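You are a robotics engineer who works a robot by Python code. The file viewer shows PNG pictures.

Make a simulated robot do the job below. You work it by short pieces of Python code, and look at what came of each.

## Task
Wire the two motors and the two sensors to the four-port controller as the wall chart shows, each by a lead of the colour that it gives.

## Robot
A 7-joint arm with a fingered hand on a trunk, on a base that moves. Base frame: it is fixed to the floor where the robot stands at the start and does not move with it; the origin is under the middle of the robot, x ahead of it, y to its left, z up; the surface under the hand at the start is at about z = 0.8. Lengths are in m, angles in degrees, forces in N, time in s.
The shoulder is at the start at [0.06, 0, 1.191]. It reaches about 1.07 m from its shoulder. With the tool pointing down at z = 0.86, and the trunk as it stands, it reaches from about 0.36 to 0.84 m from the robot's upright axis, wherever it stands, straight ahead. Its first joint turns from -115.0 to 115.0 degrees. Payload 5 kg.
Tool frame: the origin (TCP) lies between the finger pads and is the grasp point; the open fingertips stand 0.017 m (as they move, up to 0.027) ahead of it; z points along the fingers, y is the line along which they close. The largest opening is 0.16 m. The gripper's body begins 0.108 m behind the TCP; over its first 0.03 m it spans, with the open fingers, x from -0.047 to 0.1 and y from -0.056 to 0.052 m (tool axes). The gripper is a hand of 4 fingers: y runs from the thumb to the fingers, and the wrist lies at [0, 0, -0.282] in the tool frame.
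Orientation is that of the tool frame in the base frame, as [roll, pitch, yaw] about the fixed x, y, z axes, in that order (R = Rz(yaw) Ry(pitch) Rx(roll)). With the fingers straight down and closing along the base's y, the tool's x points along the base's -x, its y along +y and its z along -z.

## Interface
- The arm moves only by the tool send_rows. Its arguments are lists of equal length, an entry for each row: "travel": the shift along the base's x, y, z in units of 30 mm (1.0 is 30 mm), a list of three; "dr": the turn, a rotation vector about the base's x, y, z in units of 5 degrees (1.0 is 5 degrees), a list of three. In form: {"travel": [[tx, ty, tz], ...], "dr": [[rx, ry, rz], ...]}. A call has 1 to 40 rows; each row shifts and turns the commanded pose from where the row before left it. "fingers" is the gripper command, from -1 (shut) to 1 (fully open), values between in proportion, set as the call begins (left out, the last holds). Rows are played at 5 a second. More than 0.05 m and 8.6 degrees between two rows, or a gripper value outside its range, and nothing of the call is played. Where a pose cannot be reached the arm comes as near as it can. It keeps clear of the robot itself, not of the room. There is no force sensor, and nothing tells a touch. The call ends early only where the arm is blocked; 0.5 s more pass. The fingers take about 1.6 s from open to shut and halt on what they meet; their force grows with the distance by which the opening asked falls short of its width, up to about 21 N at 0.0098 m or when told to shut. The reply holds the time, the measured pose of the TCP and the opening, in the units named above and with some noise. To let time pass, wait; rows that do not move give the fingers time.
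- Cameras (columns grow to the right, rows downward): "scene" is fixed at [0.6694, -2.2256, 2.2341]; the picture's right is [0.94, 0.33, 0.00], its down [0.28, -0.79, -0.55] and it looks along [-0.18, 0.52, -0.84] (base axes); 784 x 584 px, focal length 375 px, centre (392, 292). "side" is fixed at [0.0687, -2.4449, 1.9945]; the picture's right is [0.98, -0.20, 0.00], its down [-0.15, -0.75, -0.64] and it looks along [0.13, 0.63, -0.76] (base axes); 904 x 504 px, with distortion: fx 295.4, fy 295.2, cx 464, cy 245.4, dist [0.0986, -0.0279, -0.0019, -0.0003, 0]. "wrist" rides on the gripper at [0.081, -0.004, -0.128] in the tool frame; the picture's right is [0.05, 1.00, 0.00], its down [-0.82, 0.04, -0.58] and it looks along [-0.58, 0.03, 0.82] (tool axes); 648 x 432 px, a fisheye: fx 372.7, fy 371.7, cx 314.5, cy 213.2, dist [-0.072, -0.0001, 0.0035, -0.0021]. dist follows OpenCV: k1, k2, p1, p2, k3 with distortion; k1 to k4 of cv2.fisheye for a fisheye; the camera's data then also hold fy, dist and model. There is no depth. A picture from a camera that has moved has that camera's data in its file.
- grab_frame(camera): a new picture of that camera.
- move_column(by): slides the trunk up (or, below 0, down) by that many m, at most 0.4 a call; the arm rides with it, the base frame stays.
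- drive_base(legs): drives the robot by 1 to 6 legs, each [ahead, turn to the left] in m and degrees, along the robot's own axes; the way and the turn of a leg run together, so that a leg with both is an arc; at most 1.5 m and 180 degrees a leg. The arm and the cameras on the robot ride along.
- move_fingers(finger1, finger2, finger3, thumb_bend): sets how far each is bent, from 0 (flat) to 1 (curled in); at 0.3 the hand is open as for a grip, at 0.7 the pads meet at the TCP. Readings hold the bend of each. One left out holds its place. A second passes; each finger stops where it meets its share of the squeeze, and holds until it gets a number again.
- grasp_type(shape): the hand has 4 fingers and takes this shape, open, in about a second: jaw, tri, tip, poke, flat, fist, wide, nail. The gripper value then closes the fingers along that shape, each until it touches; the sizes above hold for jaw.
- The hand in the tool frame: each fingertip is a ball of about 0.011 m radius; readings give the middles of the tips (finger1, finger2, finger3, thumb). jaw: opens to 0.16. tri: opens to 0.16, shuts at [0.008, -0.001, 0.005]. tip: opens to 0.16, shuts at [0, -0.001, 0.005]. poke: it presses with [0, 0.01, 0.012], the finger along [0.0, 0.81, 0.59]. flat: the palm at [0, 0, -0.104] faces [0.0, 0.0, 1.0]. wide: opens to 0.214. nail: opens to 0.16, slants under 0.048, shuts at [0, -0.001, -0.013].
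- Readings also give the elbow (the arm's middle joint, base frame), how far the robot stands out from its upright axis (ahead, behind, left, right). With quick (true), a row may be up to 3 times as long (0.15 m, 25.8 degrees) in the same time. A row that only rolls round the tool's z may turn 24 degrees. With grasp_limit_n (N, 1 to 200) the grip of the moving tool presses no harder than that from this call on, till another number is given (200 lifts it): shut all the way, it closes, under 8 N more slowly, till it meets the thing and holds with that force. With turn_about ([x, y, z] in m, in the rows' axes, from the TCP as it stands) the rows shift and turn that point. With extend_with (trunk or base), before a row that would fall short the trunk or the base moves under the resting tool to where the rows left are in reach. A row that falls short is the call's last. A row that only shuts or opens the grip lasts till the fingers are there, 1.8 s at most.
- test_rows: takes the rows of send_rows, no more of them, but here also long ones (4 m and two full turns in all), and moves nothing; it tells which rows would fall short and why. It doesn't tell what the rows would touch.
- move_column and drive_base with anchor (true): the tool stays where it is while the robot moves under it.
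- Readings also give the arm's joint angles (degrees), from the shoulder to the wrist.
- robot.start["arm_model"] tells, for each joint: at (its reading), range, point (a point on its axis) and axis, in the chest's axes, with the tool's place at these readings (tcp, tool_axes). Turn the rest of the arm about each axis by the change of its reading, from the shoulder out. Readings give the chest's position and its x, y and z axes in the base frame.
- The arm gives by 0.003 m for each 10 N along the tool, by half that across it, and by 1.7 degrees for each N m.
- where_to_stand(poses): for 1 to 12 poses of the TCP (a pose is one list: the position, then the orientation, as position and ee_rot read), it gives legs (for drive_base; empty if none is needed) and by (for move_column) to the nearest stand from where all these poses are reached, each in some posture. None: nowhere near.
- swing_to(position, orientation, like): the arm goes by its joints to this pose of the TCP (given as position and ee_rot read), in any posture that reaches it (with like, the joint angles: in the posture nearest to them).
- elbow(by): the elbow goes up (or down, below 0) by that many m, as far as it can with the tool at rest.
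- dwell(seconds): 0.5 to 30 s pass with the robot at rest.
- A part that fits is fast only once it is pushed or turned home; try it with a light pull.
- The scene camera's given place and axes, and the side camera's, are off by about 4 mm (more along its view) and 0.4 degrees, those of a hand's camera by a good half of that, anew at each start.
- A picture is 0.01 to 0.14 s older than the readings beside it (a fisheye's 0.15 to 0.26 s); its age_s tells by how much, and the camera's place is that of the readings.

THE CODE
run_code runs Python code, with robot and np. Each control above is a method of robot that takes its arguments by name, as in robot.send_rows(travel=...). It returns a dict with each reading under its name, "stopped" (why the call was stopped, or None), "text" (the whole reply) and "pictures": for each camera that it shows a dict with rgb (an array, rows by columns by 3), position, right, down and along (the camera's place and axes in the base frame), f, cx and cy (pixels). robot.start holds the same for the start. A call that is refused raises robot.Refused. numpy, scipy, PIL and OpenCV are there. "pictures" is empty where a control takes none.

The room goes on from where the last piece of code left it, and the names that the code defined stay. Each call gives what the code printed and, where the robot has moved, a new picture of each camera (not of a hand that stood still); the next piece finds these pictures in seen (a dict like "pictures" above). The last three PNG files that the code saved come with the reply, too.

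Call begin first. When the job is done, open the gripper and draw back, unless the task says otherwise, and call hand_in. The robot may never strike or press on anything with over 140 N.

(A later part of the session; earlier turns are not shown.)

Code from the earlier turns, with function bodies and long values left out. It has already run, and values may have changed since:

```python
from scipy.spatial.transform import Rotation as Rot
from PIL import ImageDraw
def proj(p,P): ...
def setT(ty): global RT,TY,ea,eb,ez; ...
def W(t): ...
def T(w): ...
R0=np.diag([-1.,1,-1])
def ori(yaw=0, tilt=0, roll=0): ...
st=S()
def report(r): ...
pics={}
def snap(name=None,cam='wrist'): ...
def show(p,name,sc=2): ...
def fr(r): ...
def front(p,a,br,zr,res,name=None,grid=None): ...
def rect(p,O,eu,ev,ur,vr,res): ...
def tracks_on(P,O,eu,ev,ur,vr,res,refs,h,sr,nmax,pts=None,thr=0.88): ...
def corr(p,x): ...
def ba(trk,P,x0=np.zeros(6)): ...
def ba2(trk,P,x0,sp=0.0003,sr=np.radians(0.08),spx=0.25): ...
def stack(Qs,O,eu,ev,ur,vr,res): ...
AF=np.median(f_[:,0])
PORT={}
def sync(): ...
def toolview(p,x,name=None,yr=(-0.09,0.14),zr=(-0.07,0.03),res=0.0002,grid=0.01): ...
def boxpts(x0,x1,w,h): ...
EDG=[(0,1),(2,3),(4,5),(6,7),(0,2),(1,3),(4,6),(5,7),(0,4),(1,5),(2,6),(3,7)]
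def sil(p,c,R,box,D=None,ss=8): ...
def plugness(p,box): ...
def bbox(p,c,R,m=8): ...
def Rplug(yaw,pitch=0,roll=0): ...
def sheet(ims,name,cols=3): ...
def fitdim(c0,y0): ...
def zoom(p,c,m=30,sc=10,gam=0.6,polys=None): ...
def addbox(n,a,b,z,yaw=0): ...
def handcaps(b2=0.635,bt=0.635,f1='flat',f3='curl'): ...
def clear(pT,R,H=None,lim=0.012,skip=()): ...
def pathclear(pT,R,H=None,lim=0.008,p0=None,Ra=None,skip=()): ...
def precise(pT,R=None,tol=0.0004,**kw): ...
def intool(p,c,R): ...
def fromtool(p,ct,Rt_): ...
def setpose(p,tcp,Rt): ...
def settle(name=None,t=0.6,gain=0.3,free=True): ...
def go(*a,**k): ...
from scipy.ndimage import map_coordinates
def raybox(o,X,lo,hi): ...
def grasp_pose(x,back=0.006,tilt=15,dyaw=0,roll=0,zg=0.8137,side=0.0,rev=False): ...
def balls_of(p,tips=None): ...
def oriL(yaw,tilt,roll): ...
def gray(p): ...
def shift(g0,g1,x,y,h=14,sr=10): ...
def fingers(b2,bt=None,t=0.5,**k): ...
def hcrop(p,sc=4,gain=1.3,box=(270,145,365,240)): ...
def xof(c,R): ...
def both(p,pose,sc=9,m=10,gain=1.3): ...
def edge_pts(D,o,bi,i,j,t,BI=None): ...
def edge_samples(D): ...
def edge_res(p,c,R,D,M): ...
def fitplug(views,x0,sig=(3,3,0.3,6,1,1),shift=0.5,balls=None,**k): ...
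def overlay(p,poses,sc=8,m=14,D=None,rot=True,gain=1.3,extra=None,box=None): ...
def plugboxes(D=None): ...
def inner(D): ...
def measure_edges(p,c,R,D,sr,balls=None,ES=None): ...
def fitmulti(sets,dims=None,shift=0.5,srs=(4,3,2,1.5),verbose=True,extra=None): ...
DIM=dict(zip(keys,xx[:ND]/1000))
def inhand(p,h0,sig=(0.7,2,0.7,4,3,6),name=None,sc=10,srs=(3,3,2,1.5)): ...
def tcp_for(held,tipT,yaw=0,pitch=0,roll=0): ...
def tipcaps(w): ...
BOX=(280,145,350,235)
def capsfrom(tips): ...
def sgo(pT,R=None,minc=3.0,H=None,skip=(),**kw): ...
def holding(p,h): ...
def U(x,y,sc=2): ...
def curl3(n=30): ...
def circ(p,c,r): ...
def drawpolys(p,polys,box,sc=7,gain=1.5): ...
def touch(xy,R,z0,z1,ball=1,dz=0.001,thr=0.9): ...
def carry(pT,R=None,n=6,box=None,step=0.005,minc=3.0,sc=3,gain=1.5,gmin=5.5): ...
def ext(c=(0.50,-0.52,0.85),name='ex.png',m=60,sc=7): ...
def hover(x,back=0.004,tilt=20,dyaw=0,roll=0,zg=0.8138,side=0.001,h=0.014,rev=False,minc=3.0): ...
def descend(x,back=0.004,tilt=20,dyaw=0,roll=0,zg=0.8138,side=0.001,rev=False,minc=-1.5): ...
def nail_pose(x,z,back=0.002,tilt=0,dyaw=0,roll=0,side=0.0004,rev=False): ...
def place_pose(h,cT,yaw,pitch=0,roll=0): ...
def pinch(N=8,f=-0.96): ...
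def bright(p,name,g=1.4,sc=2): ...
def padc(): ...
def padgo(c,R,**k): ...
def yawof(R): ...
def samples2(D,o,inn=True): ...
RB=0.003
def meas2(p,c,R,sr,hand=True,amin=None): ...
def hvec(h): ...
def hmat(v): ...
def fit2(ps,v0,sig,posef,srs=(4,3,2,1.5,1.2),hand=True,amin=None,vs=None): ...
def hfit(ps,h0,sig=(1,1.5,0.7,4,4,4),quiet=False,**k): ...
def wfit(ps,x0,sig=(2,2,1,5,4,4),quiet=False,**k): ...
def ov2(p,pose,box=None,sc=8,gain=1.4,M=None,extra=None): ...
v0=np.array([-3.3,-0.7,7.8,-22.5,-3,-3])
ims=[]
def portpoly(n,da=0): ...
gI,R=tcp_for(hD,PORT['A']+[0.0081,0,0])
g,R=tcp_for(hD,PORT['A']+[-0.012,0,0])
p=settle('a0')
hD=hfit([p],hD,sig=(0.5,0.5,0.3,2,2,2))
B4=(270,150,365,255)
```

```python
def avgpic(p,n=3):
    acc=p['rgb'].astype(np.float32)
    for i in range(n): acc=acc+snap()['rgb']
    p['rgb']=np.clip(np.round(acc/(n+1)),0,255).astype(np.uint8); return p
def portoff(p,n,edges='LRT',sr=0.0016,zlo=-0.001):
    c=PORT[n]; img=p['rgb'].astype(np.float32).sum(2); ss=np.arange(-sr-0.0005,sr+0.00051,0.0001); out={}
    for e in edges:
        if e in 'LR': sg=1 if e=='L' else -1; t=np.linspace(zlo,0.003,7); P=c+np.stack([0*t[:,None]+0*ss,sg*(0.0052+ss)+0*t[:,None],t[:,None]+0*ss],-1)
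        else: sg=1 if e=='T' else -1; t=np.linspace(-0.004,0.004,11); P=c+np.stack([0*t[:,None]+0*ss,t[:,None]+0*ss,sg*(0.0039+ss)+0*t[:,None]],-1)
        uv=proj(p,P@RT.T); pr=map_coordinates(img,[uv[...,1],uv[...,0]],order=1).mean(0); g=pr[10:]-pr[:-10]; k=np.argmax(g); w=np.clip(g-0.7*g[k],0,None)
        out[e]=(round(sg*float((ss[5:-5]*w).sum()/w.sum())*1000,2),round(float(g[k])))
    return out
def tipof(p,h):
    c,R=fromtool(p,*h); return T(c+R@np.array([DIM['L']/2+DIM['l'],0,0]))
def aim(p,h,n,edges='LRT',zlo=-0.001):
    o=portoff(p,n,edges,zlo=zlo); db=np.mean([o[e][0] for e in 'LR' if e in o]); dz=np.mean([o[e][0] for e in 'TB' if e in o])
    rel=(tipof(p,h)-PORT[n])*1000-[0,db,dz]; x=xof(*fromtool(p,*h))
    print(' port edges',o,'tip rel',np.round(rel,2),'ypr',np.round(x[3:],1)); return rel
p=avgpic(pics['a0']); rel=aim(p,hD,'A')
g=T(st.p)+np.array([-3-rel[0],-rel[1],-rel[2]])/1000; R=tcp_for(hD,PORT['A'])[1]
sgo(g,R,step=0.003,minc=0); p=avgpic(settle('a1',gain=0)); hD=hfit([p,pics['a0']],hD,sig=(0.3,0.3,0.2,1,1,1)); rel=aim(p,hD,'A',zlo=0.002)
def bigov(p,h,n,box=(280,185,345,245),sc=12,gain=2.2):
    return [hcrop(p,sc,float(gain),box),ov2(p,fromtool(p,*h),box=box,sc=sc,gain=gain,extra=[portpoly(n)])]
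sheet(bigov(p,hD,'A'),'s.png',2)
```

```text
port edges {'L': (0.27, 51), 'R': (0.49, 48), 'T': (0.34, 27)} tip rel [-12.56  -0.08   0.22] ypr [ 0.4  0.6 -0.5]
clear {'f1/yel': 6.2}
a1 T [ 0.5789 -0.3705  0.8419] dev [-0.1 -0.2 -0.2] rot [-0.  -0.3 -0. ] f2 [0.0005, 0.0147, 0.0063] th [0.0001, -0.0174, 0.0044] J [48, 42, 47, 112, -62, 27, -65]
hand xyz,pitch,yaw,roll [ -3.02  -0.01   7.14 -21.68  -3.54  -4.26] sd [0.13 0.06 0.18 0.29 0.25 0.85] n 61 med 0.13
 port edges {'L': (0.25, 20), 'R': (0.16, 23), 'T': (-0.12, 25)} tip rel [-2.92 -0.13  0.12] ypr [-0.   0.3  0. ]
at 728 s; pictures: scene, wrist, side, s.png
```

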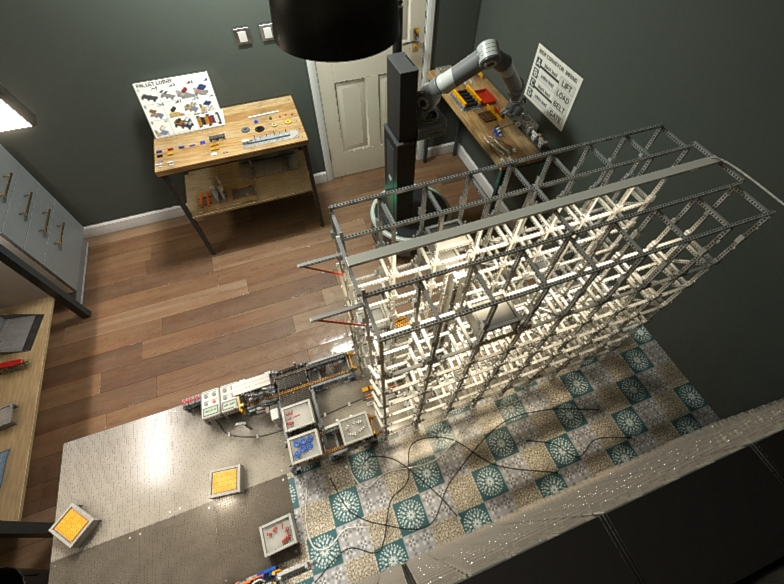

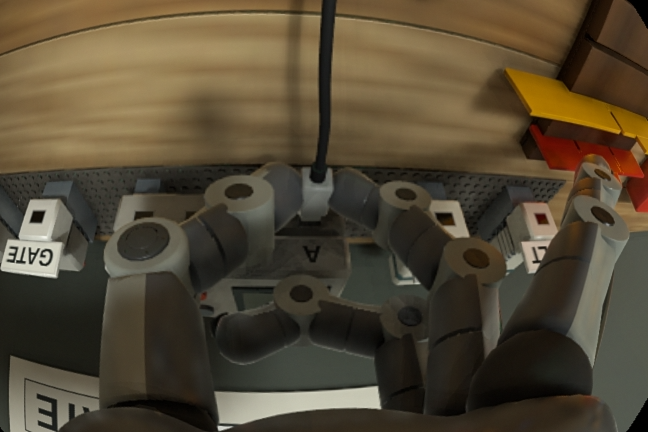

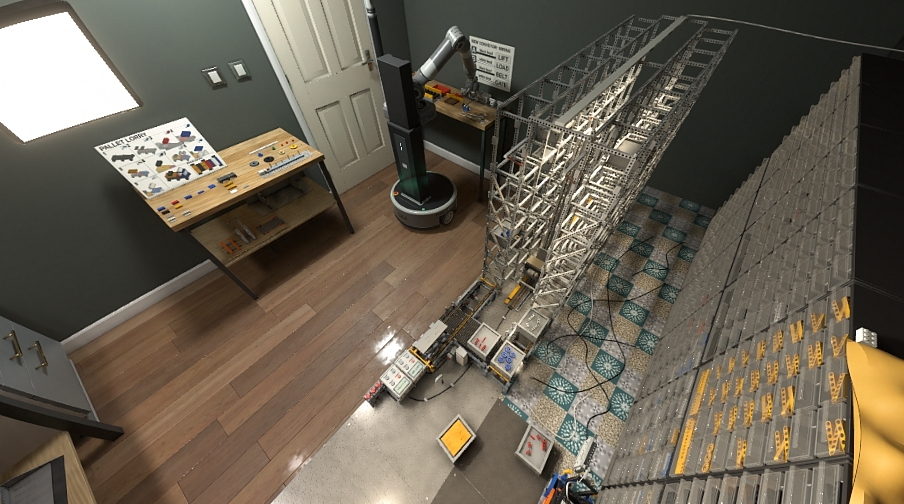

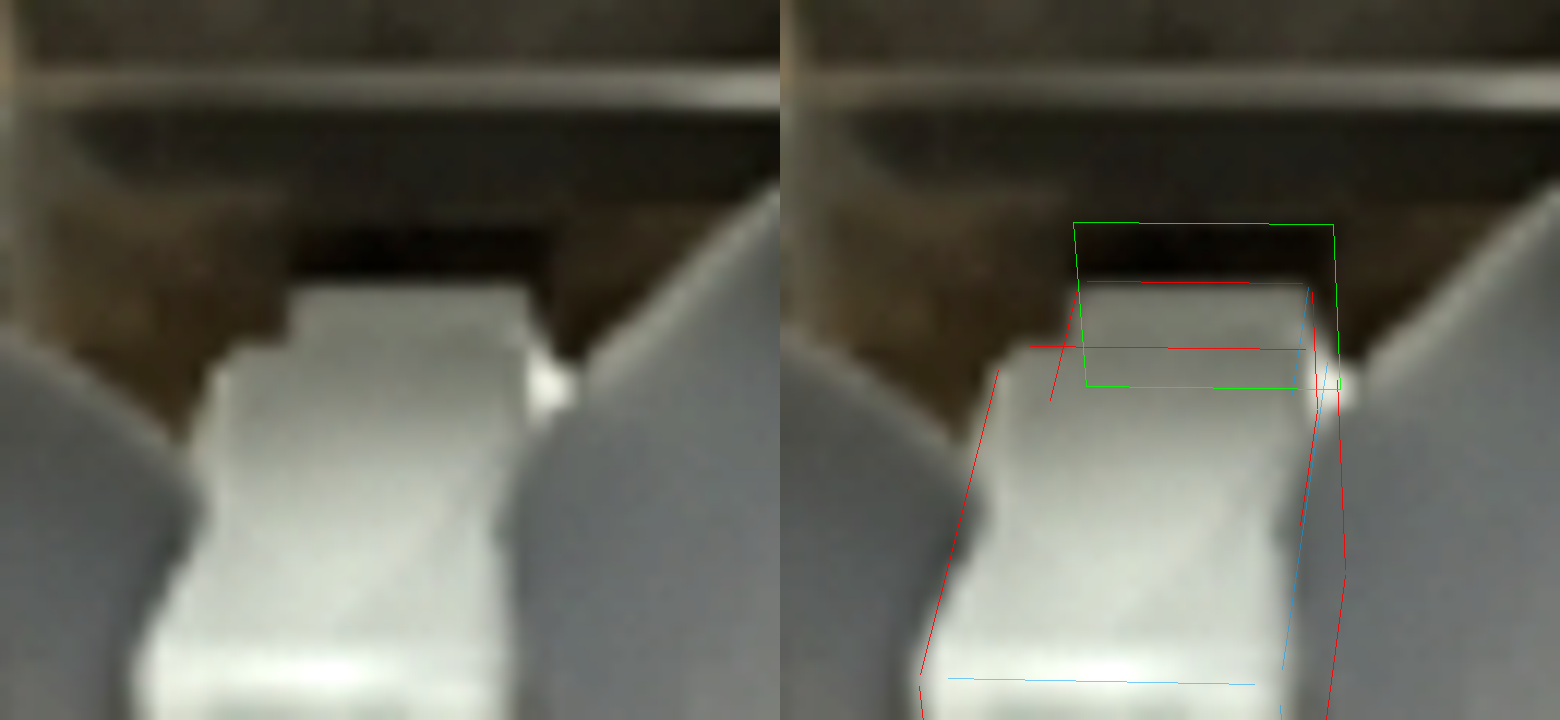

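```python
g0=T(st.p)+np.array([-rel[0],-rel[1],-rel[2]])/1000   # TCP for depth 0
B5=(280,160,350,240)
def stepin(ds,g0,h,n,stopdev=True,box=B5,sc=5,gain=1.8):
    ims=[]; v0=hvec(h); stepin.ok=True
    for d in ds:
        go(g0+[d/1000,0,0],step=0.001); p=settle('i',gain=0,t=0.5)
        hh=hfit([p],h,sig=(1,1,0.5,3,3,2),quiet=True,amin=AF-0.001,srs=(3,2,1.5)); dv=hvec(hh)-v0
        print('  d',d,'dh',np.round(dv,2),'port',portoff(p,n,'T')); ims.append(hcrop(p,sc,gain,box))
        if stopdev and (np.abs(dv[:3]).max()>1.0 or np.abs(dv[3:5]).max()>3.0): stepin.ok=False; break
    stepin.h=hh
    return ims
ims=stepin([-1,0.5,1.5,3,4.5],g0,hD,'A'); sheet(ims,'s.png',5)
```

```text
i T [ 0.581  -0.3701  0.8417] dev [ 0.2  0.3 -0.4] rot [ 0.  -0.3 -0. ] f2 [0.0005, 0.0147, 0.0063] th [0.0001, -0.0174, 0.0044] J [48, 43, 47, 111, -62, 27, -65]
  d -1 dh [ 0.08 -0.01 -0.16 -0.2   0.03 -0.38] port {'T': (0.02, 31)}
i T [ 0.5827 -0.3701  0.8418] dev [ 0.5  0.3 -0.2] rot [ 0.  -0.4  0. ] f2 [0.0002, 0.0128, 0.0058] th [-0.0002, -0.0153, 0.0036] J [48, 43, 46, 111, -62, 27, -65]
  d 0.5 dh [ 0.   -1.53 -0.11  0.31  3.7  -0.25] port {'T': (-1.6, 6)}
at 731 s; pictures: scene, wrist, side, s.png
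```

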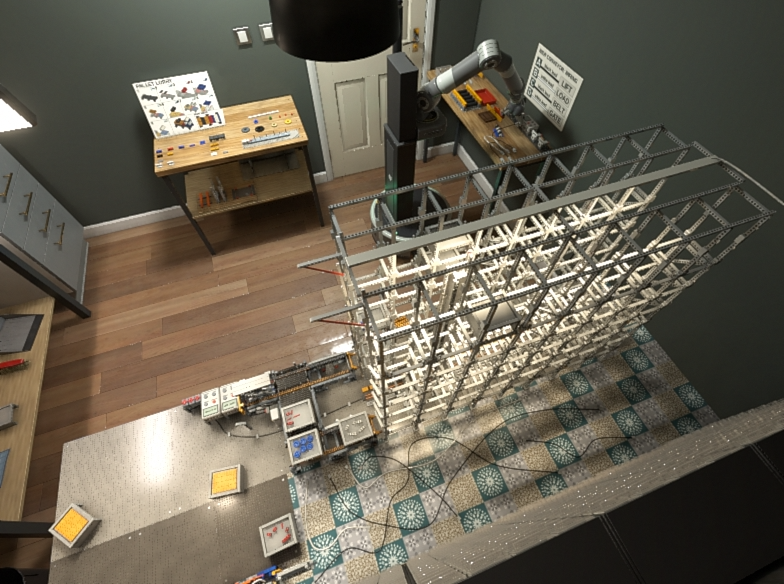

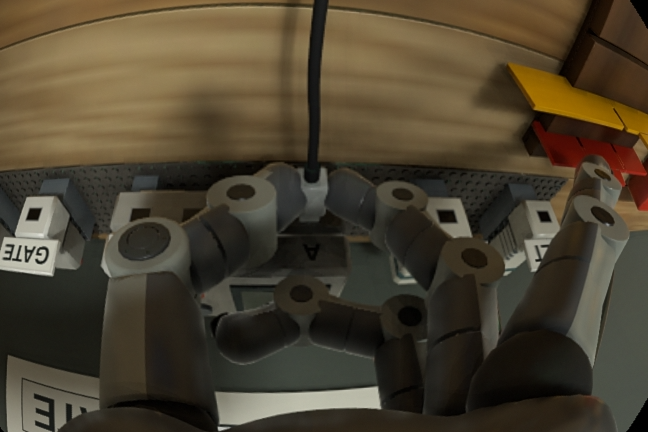

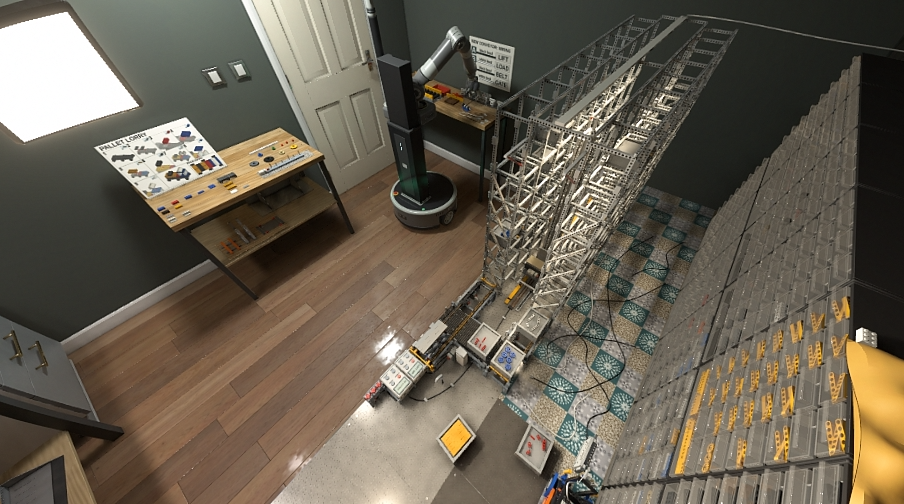

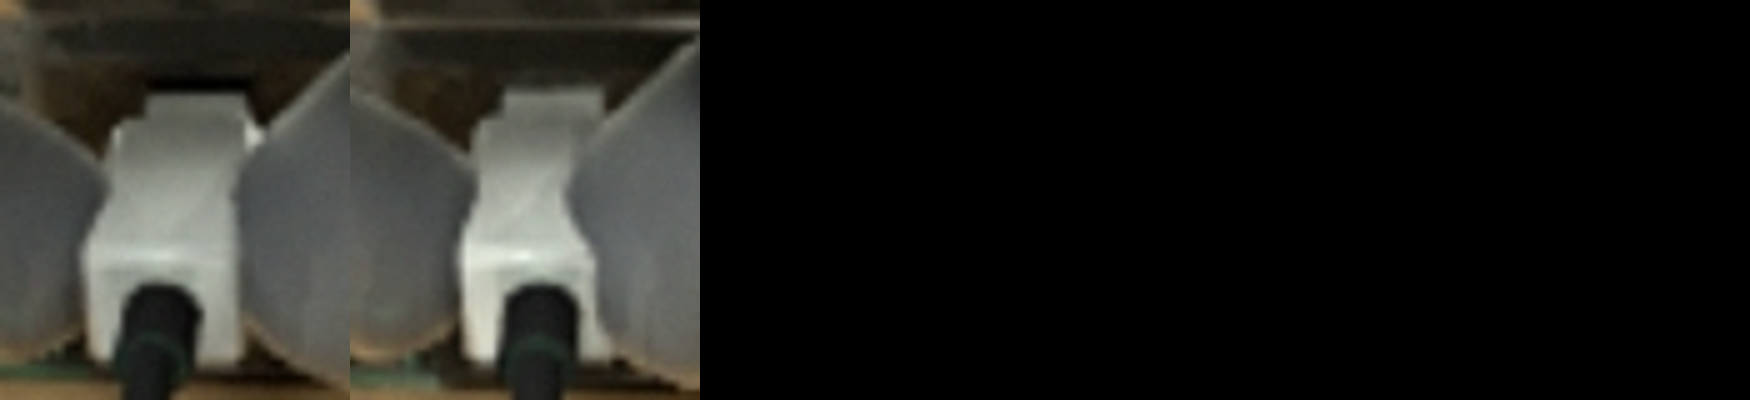

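```python
p=avgpic(settle('a2',gain=0),4)
h2=hfit([p],stepin.h,sig=(1,1,0.7,3,3,3)); rel=aim(p,h2,'A',edges='LRT',zlo=0.002)
sheet(bigov(p,h2,'A',box=(280,160,345,235),sc=12,gain=1.9),'s.png',2)
```

```text
a2 T [ 0.5827 -0.3701  0.8418] dev [ 0.6  0.3 -0.1] rot [ 0.  -0.4  0. ] f2 [0.0002, 0.0128, 0.0058] th [-0.0002, -0.0153, 0.0036] J [48, 43, 46, 111, -62, 27, -65]
hand xyz,pitch,yaw,roll [ -2.16  -1.59   6.92 -19.58   0.34  -3.28] sd [0.4  0.08 0.61 0.43 0.33 1.63] n 24 med 0.16
 port edges {'L': (1.15, 3), 'R': (-1.47, 74), 'T': (0.73, 17)} tip rel [ 0.04  0.24 -0.23] ypr [3.8 2.7 1. ]
at 737 s; pictures: scene, wrist, side, s.png
```

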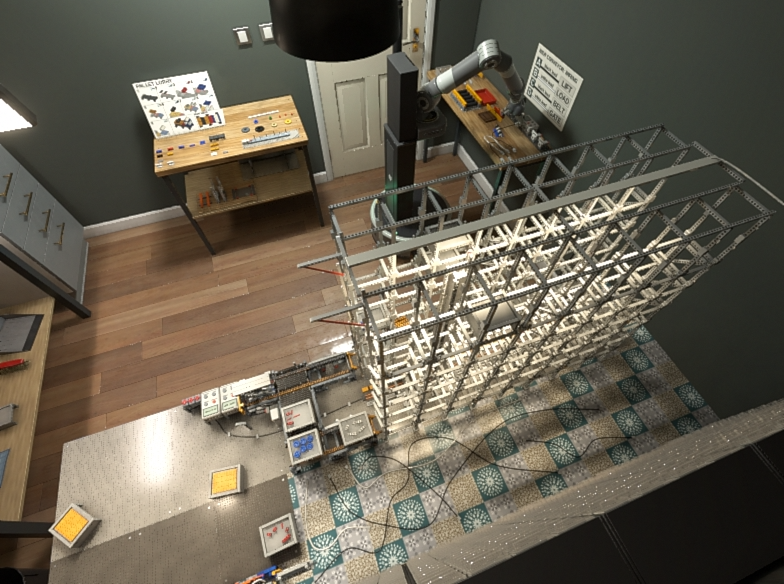

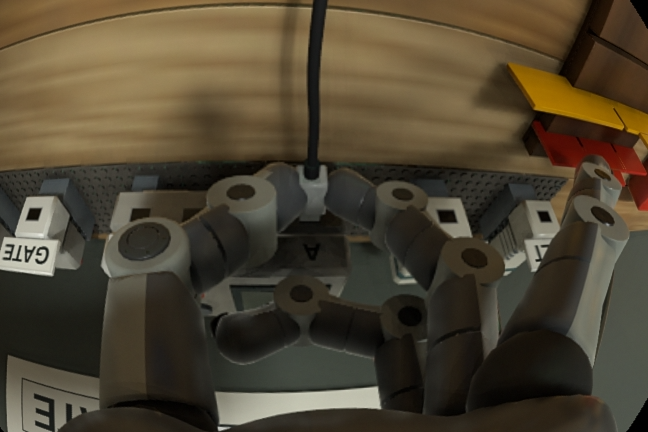

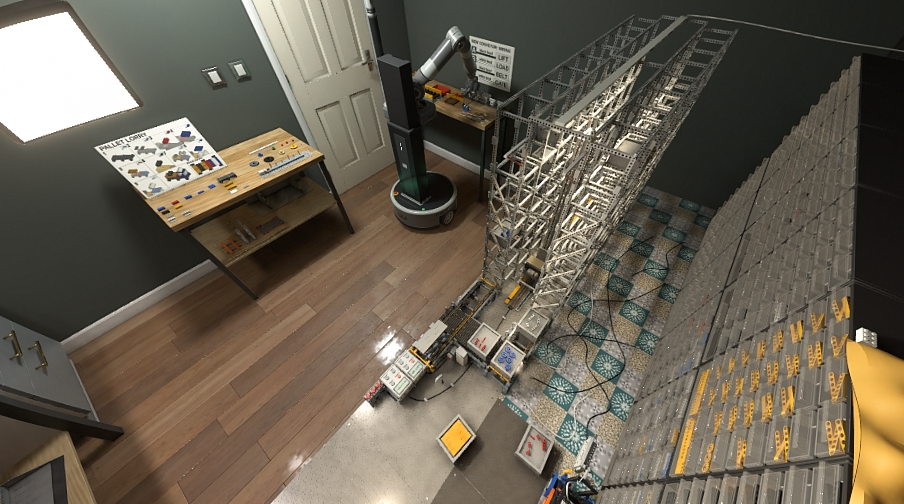

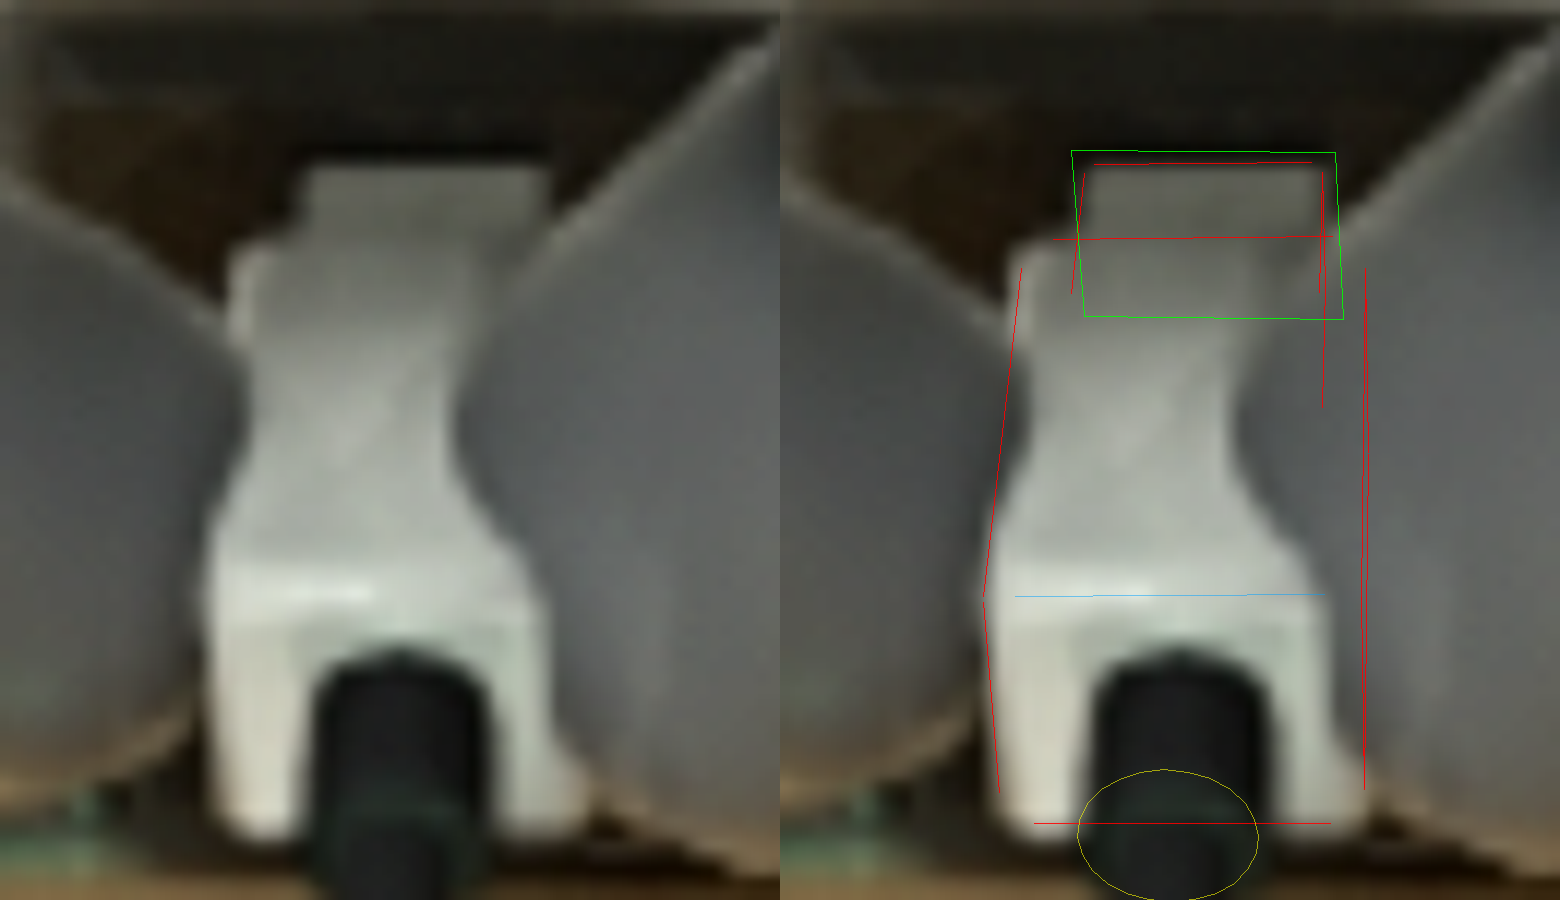

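```python
off=np.array([0,0.0002,0.0])
g,R=tcp_for(h2,PORT['A']+off,pitch=1.0); print(g-T(st.p), clear(g+[0.0081,0,0],R,capsfrom(st.last['fingertips'])))
g0=g+(T(st.p)-T(p['tcp']))*0.5
go(g0+[-0.0003,0,0],R,step=0.001,astep=1.5)
ims=stepin([0.3,1.5,3,4.5],g0,h2,'A'); sheet(ims,'s.png',5)
```

```text
[0.00045805 0.0019232  0.00010889] {'f2/ctrl': 2.2, 'f3/ctrl': 9.6, 'th/ctrl': 1.1, 'f1/red': 5.6}
i T [ 0.5834 -0.368   0.8424] dev [0.8 0.8 0.8] rot [0.1 0.1 0.3] f2 [0.0002, 0.0128, 0.0058] th [-0.0002, -0.0153, 0.0036] J [44, 42, 44, 110, -62, 30, -62]
  d 0.3 dh [ 0.66 -0.08  0.05 -0.1  -0.31  1.22] port {'T': (0.99, 14)}
i T [ 0.5842 -0.3681  0.8422] dev [0.  0.7 0.4] rot [0.1 0.1 0.3] f2 [0.0002, 0.0128, 0.0058] th [-0.0002, -0.0153, 0.0036] J [44, 42, 44, 110, -62, 30, -62]
  d 1.5 dh [ 0.91 -0.08  0.   -0.47 -0.58  1.16] port {'T': (1.49, 2)}
i T [ 0.5853 -0.3686  0.8421] dev [-0.8 -0.3  0.2] rot [0.1 0.1 0.3] f2 [0.0002, 0.0128, 0.0058] th [-0.0002, -0.0153, 0.0036] J [44, 42, 44, 110, -62, 30, -62]
  d 3 dh [ 0.98 -0.09 -0.01 -0.1  -0.33  1.52] port {'T': (-1.57, 4)}
i T [ 0.5867 -0.3683  0.8419] dev [-1.   0.1 -0.2] rot [0.1 0.1 0.3] f2 [0.0002, 0.0128, 0.0058] th [-0.0002, -0.0153, 0.0036] J [44, 42, 44, 110, -62, 30, -62]
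  d 4.5 dh [ 0.78  0.03 -0.    0.81  0.06  0.44] port {'T': (-1.6, 1)}
at 747 s; pictures: scene, wrist, side, s.png
```

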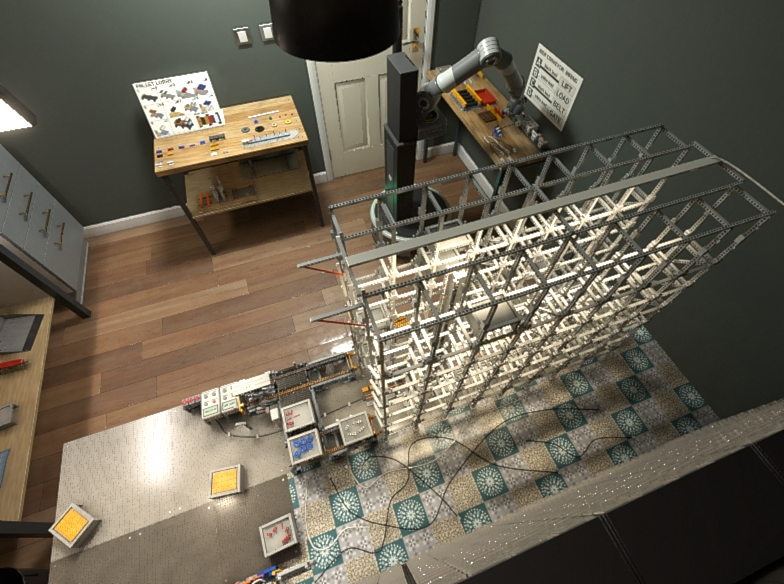

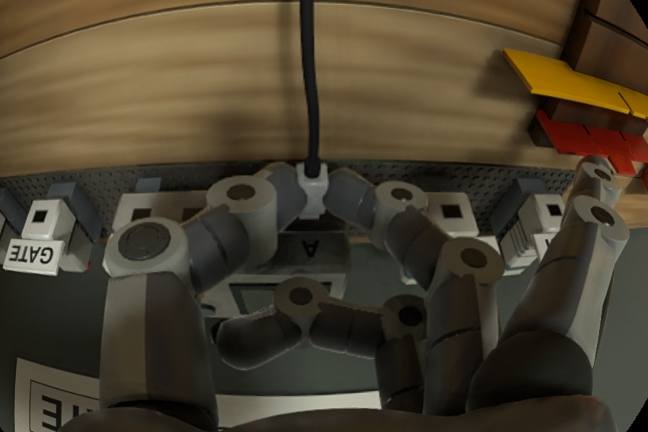

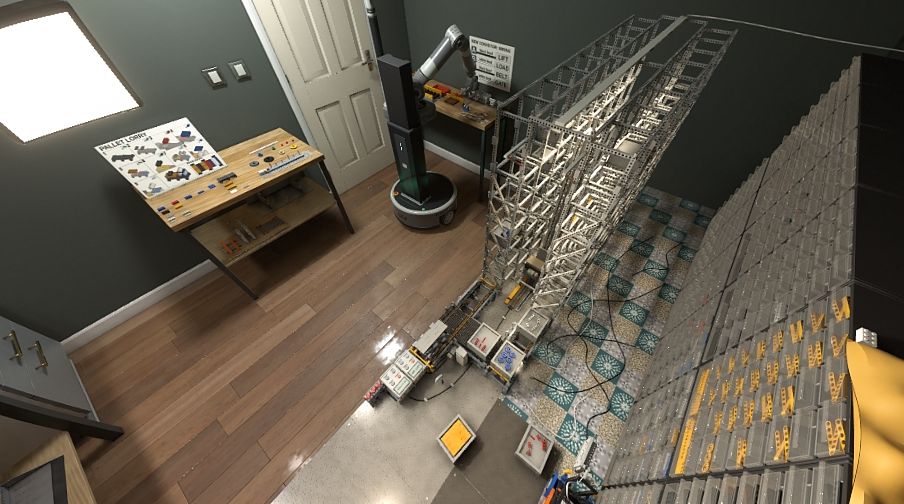

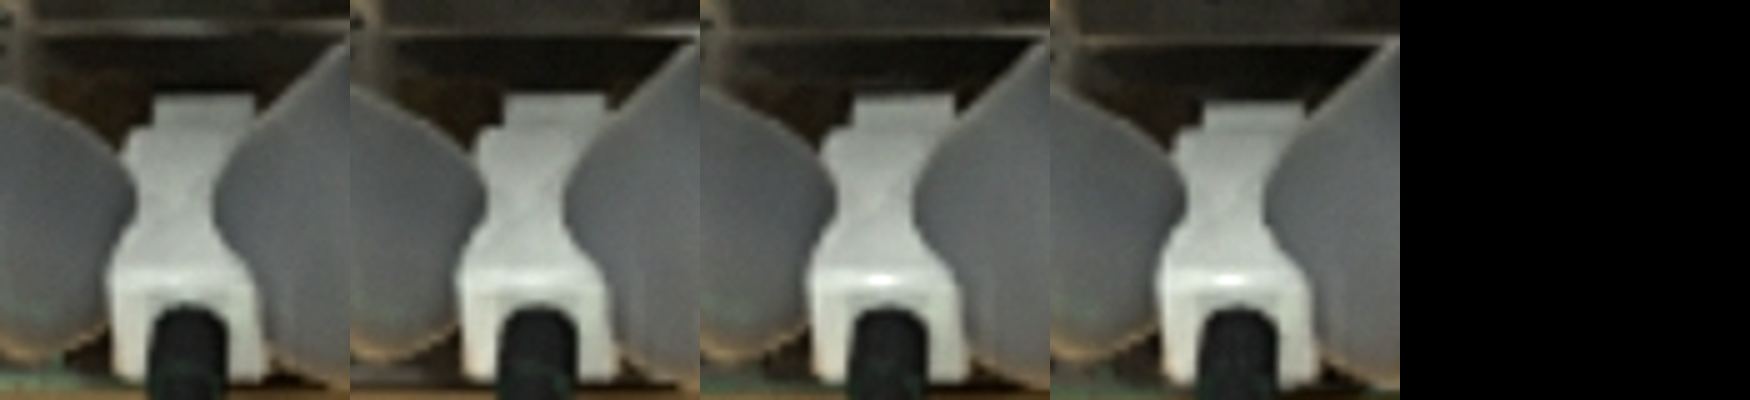

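```python
h3=stepin.h
ims=stepin([6,7.5,9,10],g0,h3,'A',stopdev=False); sheet(ims,'s.png',5)
```

```text
i T [ 0.5877 -0.3681  0.8418] dev [-2.   0.7 -0.4] rot [0.1 0.2 0.3] f2 [0.0002, 0.0128, 0.0058] th [-0.0002, -0.0153, 0.0036] J [44, 42, 44, 109, -62, 30, -62]
  d 6 dh [ 0.19  0.08 -0.07  0.48  0.99  1.09] port {'T': (-1.57, 13)}
i T [ 0.5889 -0.3685  0.8419] dev [-2.6 -0.1 -0.3] rot [0.1 0.2 0.3] f2 [0.0002, 0.0128, 0.0058] th [-0.0002, -0.0153, 0.0036] J [44, 42, 44, 109, -61, 31, -62]
  d 7.5 dh [-0.19 -0.12 -0.23  4.59 -0.29  0.9 ] port {'T': (-1.19, 17)}
i T [ 0.5911 -0.3682  0.8419] dev [-1.1  0.4 -0.2] rot [0.1 0.2 0.2] f2 [-0.0001, 0.0123, 0.0043] th [-0.0002, -0.0153, 0.0036] J [44, 43, 44, 108, -61, 31, -63]
  d 9 dh [ 1.2   0.68  0.02  3.42  2.04 -0.09] port {'T': (-1.6, 17)}
i T [ 0.5919 -0.3682  0.8419] dev [-1.7  0.4 -0.2] rot [0.1 0.2 0.2] f2 [-0.0001, 0.0123, 0.0043] th [-0.0002, -0.0153, 0.0036] J [44, 43, 44, 108, -61, 31, -63]
  d 10 dh [ 0.47 -0.18  0.05 -0.45 -1.15  0.21] port {'T': (0.65, 17)}
at 751 s; pictures: scene, wrist, side, s.png
```

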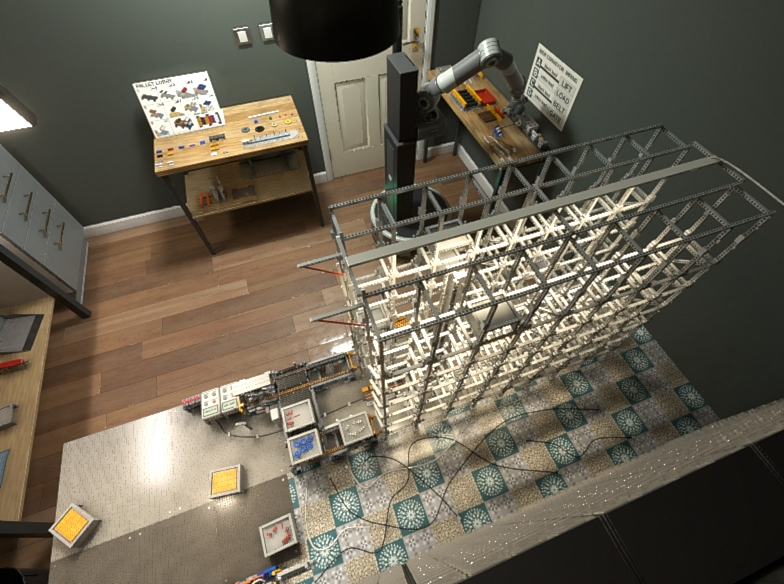

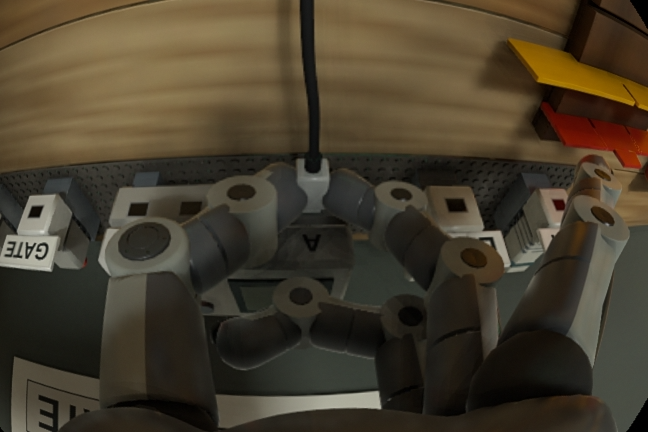

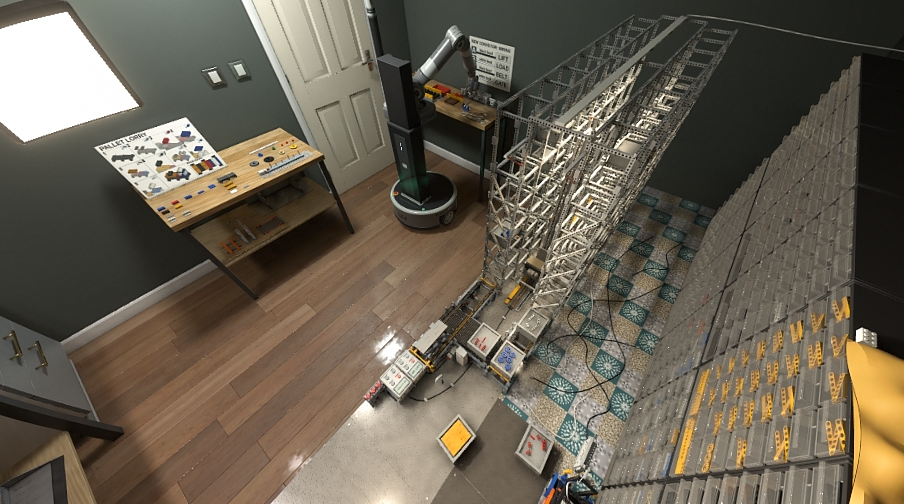

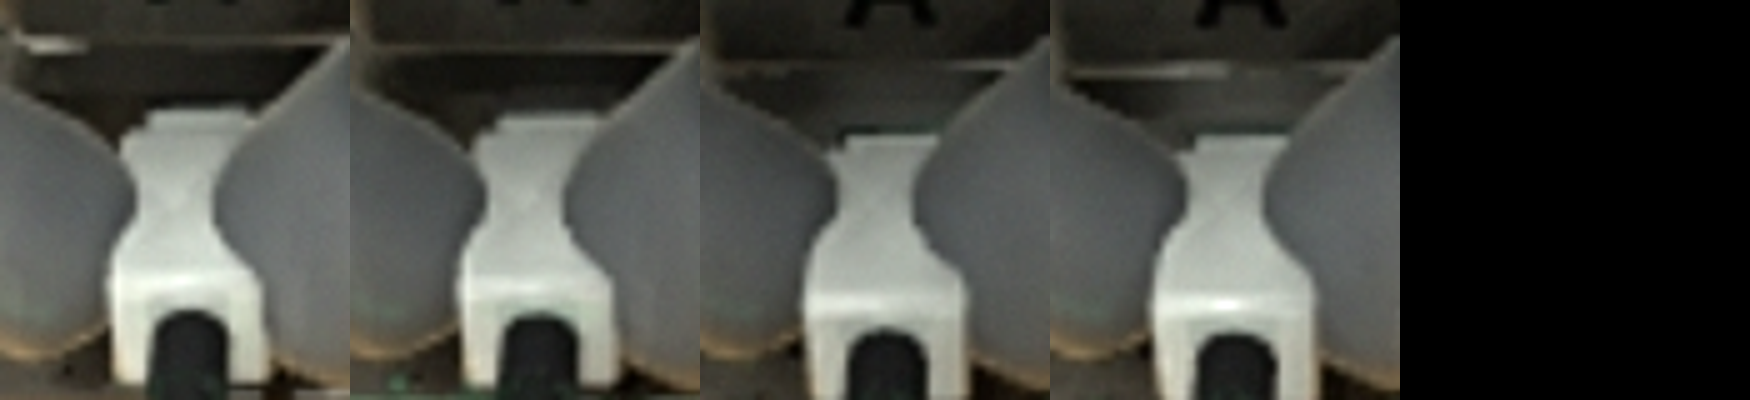

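```python
p=avgpic(settle('a3',gain=0,free=False),4)
v=hvec(h3); v[0]+=2.8; v[2]-=1.1
h4=hfit([p],hmat(v),sig=(1,1,0.5,3,3,3),amin=AF-0.001); print(xof(*fromtool(p,*h4)),(tipof(p,h4)-PORT['A'])*1000)
print([ (n,portoff(p,n,'LRTB',zlo=-0.003)) for n in ('LIFT','C','D','GATE')])
sheet(bigov(p,h4,'A',box=(280,150,345,235),sc=12,gain=1.6),'s.png',2)
```

```text
a3 T [ 0.5911 -0.3679  0.8418] dev [-1.6  0.5 -0.2] rot [0.1 0.2 0.2] f2 [-0.0001, 0.0123, 0.0043] th [-0.0002, -0.0153, 0.0036] J [44, 43, 44, 108, -61, 31, -63]
hand xyz,pitch,yaw,roll [  1.06  -1.25   5.48 -15.15   1.08  -4.81] sd [0.36 0.28 0.47 1.21 1.5  1.19] n 22 med 0.16
[ 591.98127631 -368.8308262   836.26511269    0.71764099    5.27588411   -1.49661193] [4.5764892  1.21314968 1.48870374]
[('LIFT', {'L': (0.91, 124), 'R': (0.53, 90), 'T': (-0.05, 102), 'B': (-0.35, 89)}), ('C', {'L': (0.43, 66), 'R': (0.55, 64), 'T': (-0.37, 53), 'B': (-0.1, 84)}), ('D', {'L': (0.46, 132), 'R': (0.6, 202), 'T': (-0.12, 196), 'B': (-0.07, 152)}), ('GATE', {'L': (0.96, 224), 'R': (0.66, 193), 'T': (0.17, 242), 'B': (-0.11, 200)})]
at 752 s; pictures: scene, wrist, side, s.png
```

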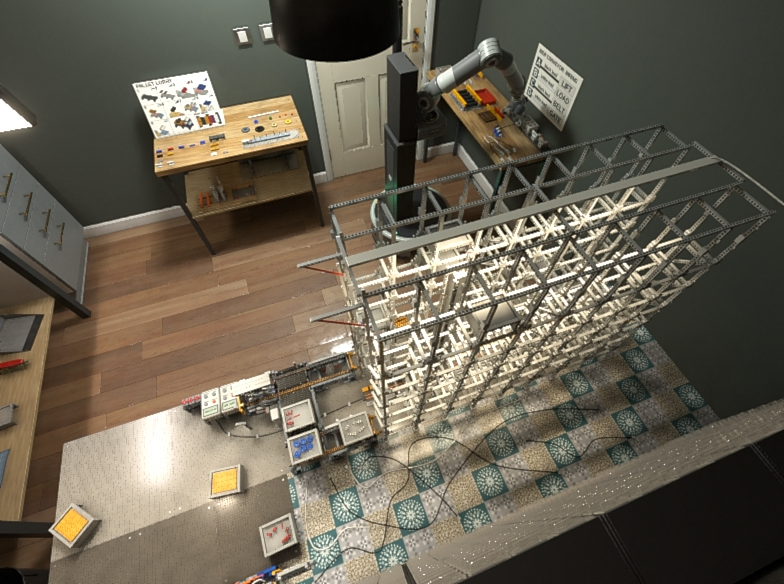

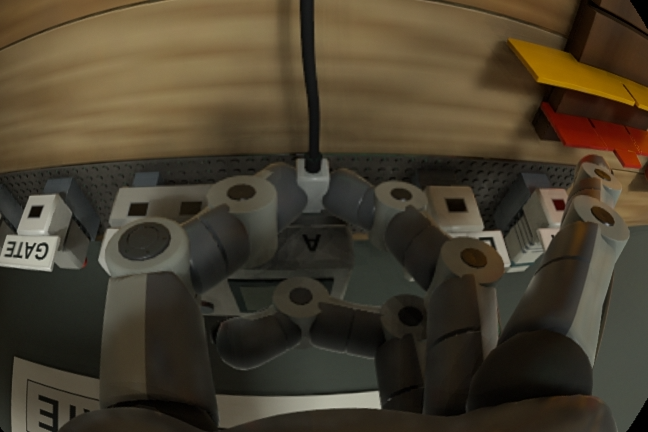

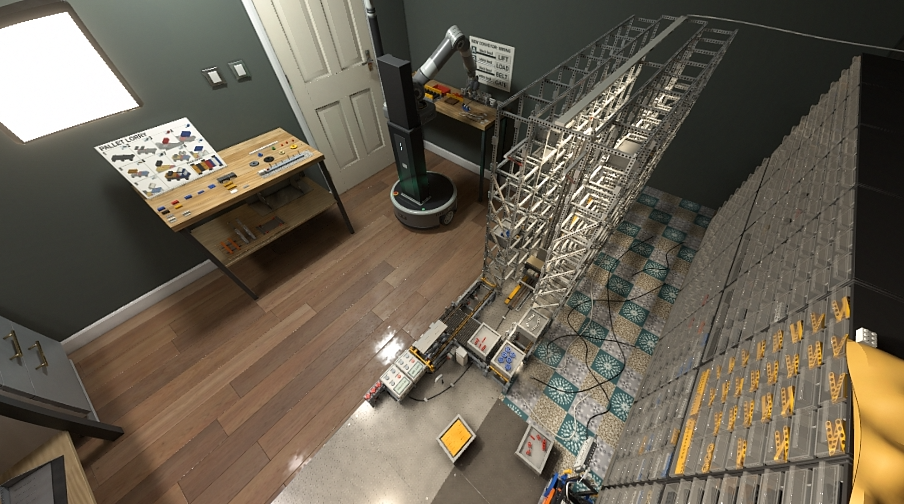

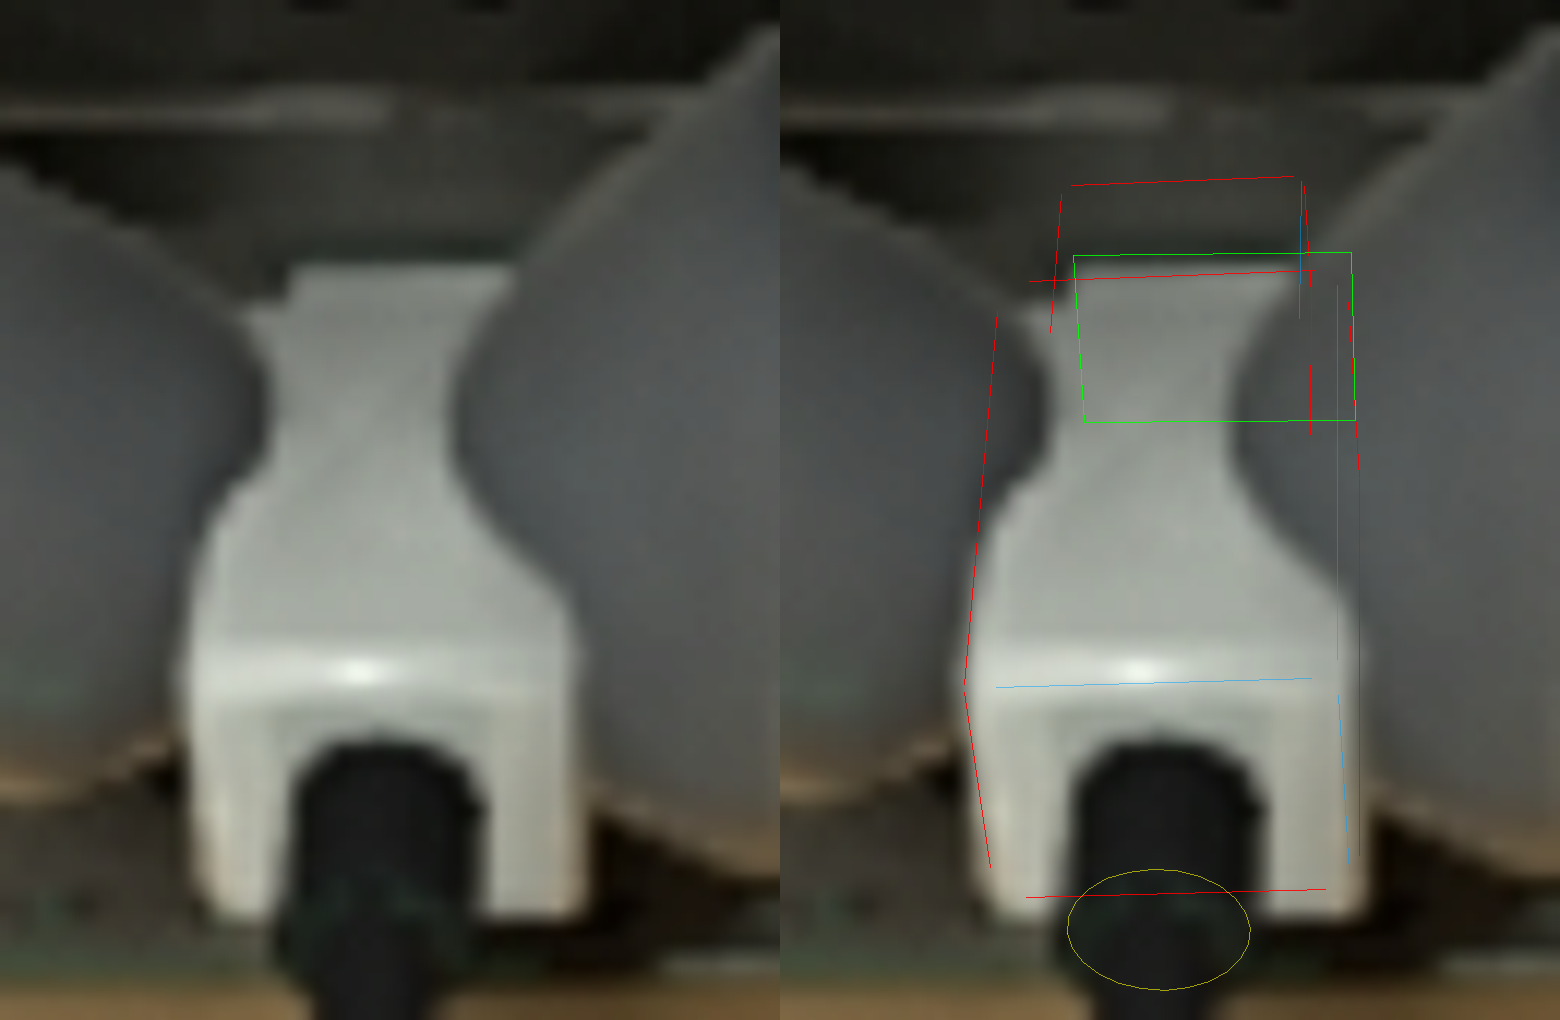

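```python
from scipy.optimize import least_squares
def camfix(p,names,verbose=True):
    # shift (mm) of the true ports against the predicted ones, from port edges: returns camera correction
    rows=[]
    for n in names:
        o=portoff(p,n,'LRTB',zlo=-0.003); c=W(PORT[n]); d=T(c-p['position'])
        if min(v[1] for v in o.values())<25: continue
        rows.append(([-d[1]/d[0],1,0],np.mean([o['L'][0],o['R'][0]]))); rows.append(([-d[2]/d[0],0,1],np.mean([o['T'][0],o['B'][0]])))
    A=np.array([r[0] for r in rows]+[[0.1,0,0]]); b=np.array([r[1] for r in rows]+[0]); s=np.linalg.lstsq(A,b,rcond=None)[0]
    setpose(p,p['tcp']-W(s/1000),p['Rt'])
    if verbose: print('   cam shift',np.round(-s,2),'true-cmd',np.round(T(p['tcp']-st.p)*1000,2),'res',np.round(np.abs(A@s-b).max(),2))
    return s
LM=('LIFT','C','D','GATE')
camfix(p,LM); ims=[hcrop(p,5,1.6,(280,150,350,235))]
for d in (8.5,7,5.5,4,2.5):
    go(g0+[d/1000,0,0],step=0.001); p=settle('i',gain=0,t=0.5); camfix(p,LM); ims.append(hcrop(p,5,1.6,(280,150,350,235)))
sheet(ims,'s.png',3)
```

```text
cam shift [-0.02 -0.63  0.14] true-cmd [-1.67 -0.14 -0.04] res 0.16
i T [ 0.5911 -0.3681  0.8419] dev [-0.2  0.6 -0.2] rot [0.1 0.2 0.2] f2 [-0.0001, 0.0123, 0.0043] th [-0.0002, -0.0153, 0.0036] J [44, 43, 44, 108, -61, 31, -62]
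   cam shift [-0.1  -0.31  0.06] true-cmd [-0.22 -0.02 -0.04] res 0.17
i T [ 0.5906 -0.3682  0.8419] dev [ 1.7  0.4 -0.3] rot [0.  0.1 0.3] f2 [-0.0001, 0.0123, 0.0043] th [-0.0002, -0.0153, 0.0036] J [44, 43, 44, 109, -62, 30, -62]
   cam shift [-0.27 -0.01  0.11] true-cmd [ 0.6   0.18 -0.04] res 0.18
i T [ 0.5884 -0.3683  0.8419] dev [ 0.3  0.1 -0.2] rot [0.1 0.  0.3] f2 [-0.0001, 0.0123, 0.0043] th [-0.0002, -0.0153, 0.0036] J [44, 42, 44, 109, -61, 30, -62]
   cam shift [-0.63 -0.2  -0.23] true-cmd [-0.47 -0.15 -0.36] res 0.16
i T [ 0.5873 -0.3682  0.8417] dev [ 1.2  0.4 -0.5] rot [0.1 0.  0.3] f2 [-0.0001, 0.0123, 0.0043] th [-0.0002, -0.0153, 0.0036] J [44, 42, 44, 109, -62, 30, -62]
   cam shift [-0.4  -0.15 -0.11] true-cmd [ 0.22  0.04 -0.38] res 0.28
i T [ 0.5858 -0.3679  0.8414] dev [ 1.1  0.9 -1.3] rot [0.1 0.1 0.3] f2 [-0.0001, 0.0123, 0.0043] th [-0.0002, -0.0153, 0.0036] J [44, 42, 44, 110, -62, 30, -62]
   cam shift [-0.22  0.06  0.26] true-cmd [ 0.33  0.53 -0.4 ] res 0.54
at 757 s; pictures: scene, wrist, side, s.png
```

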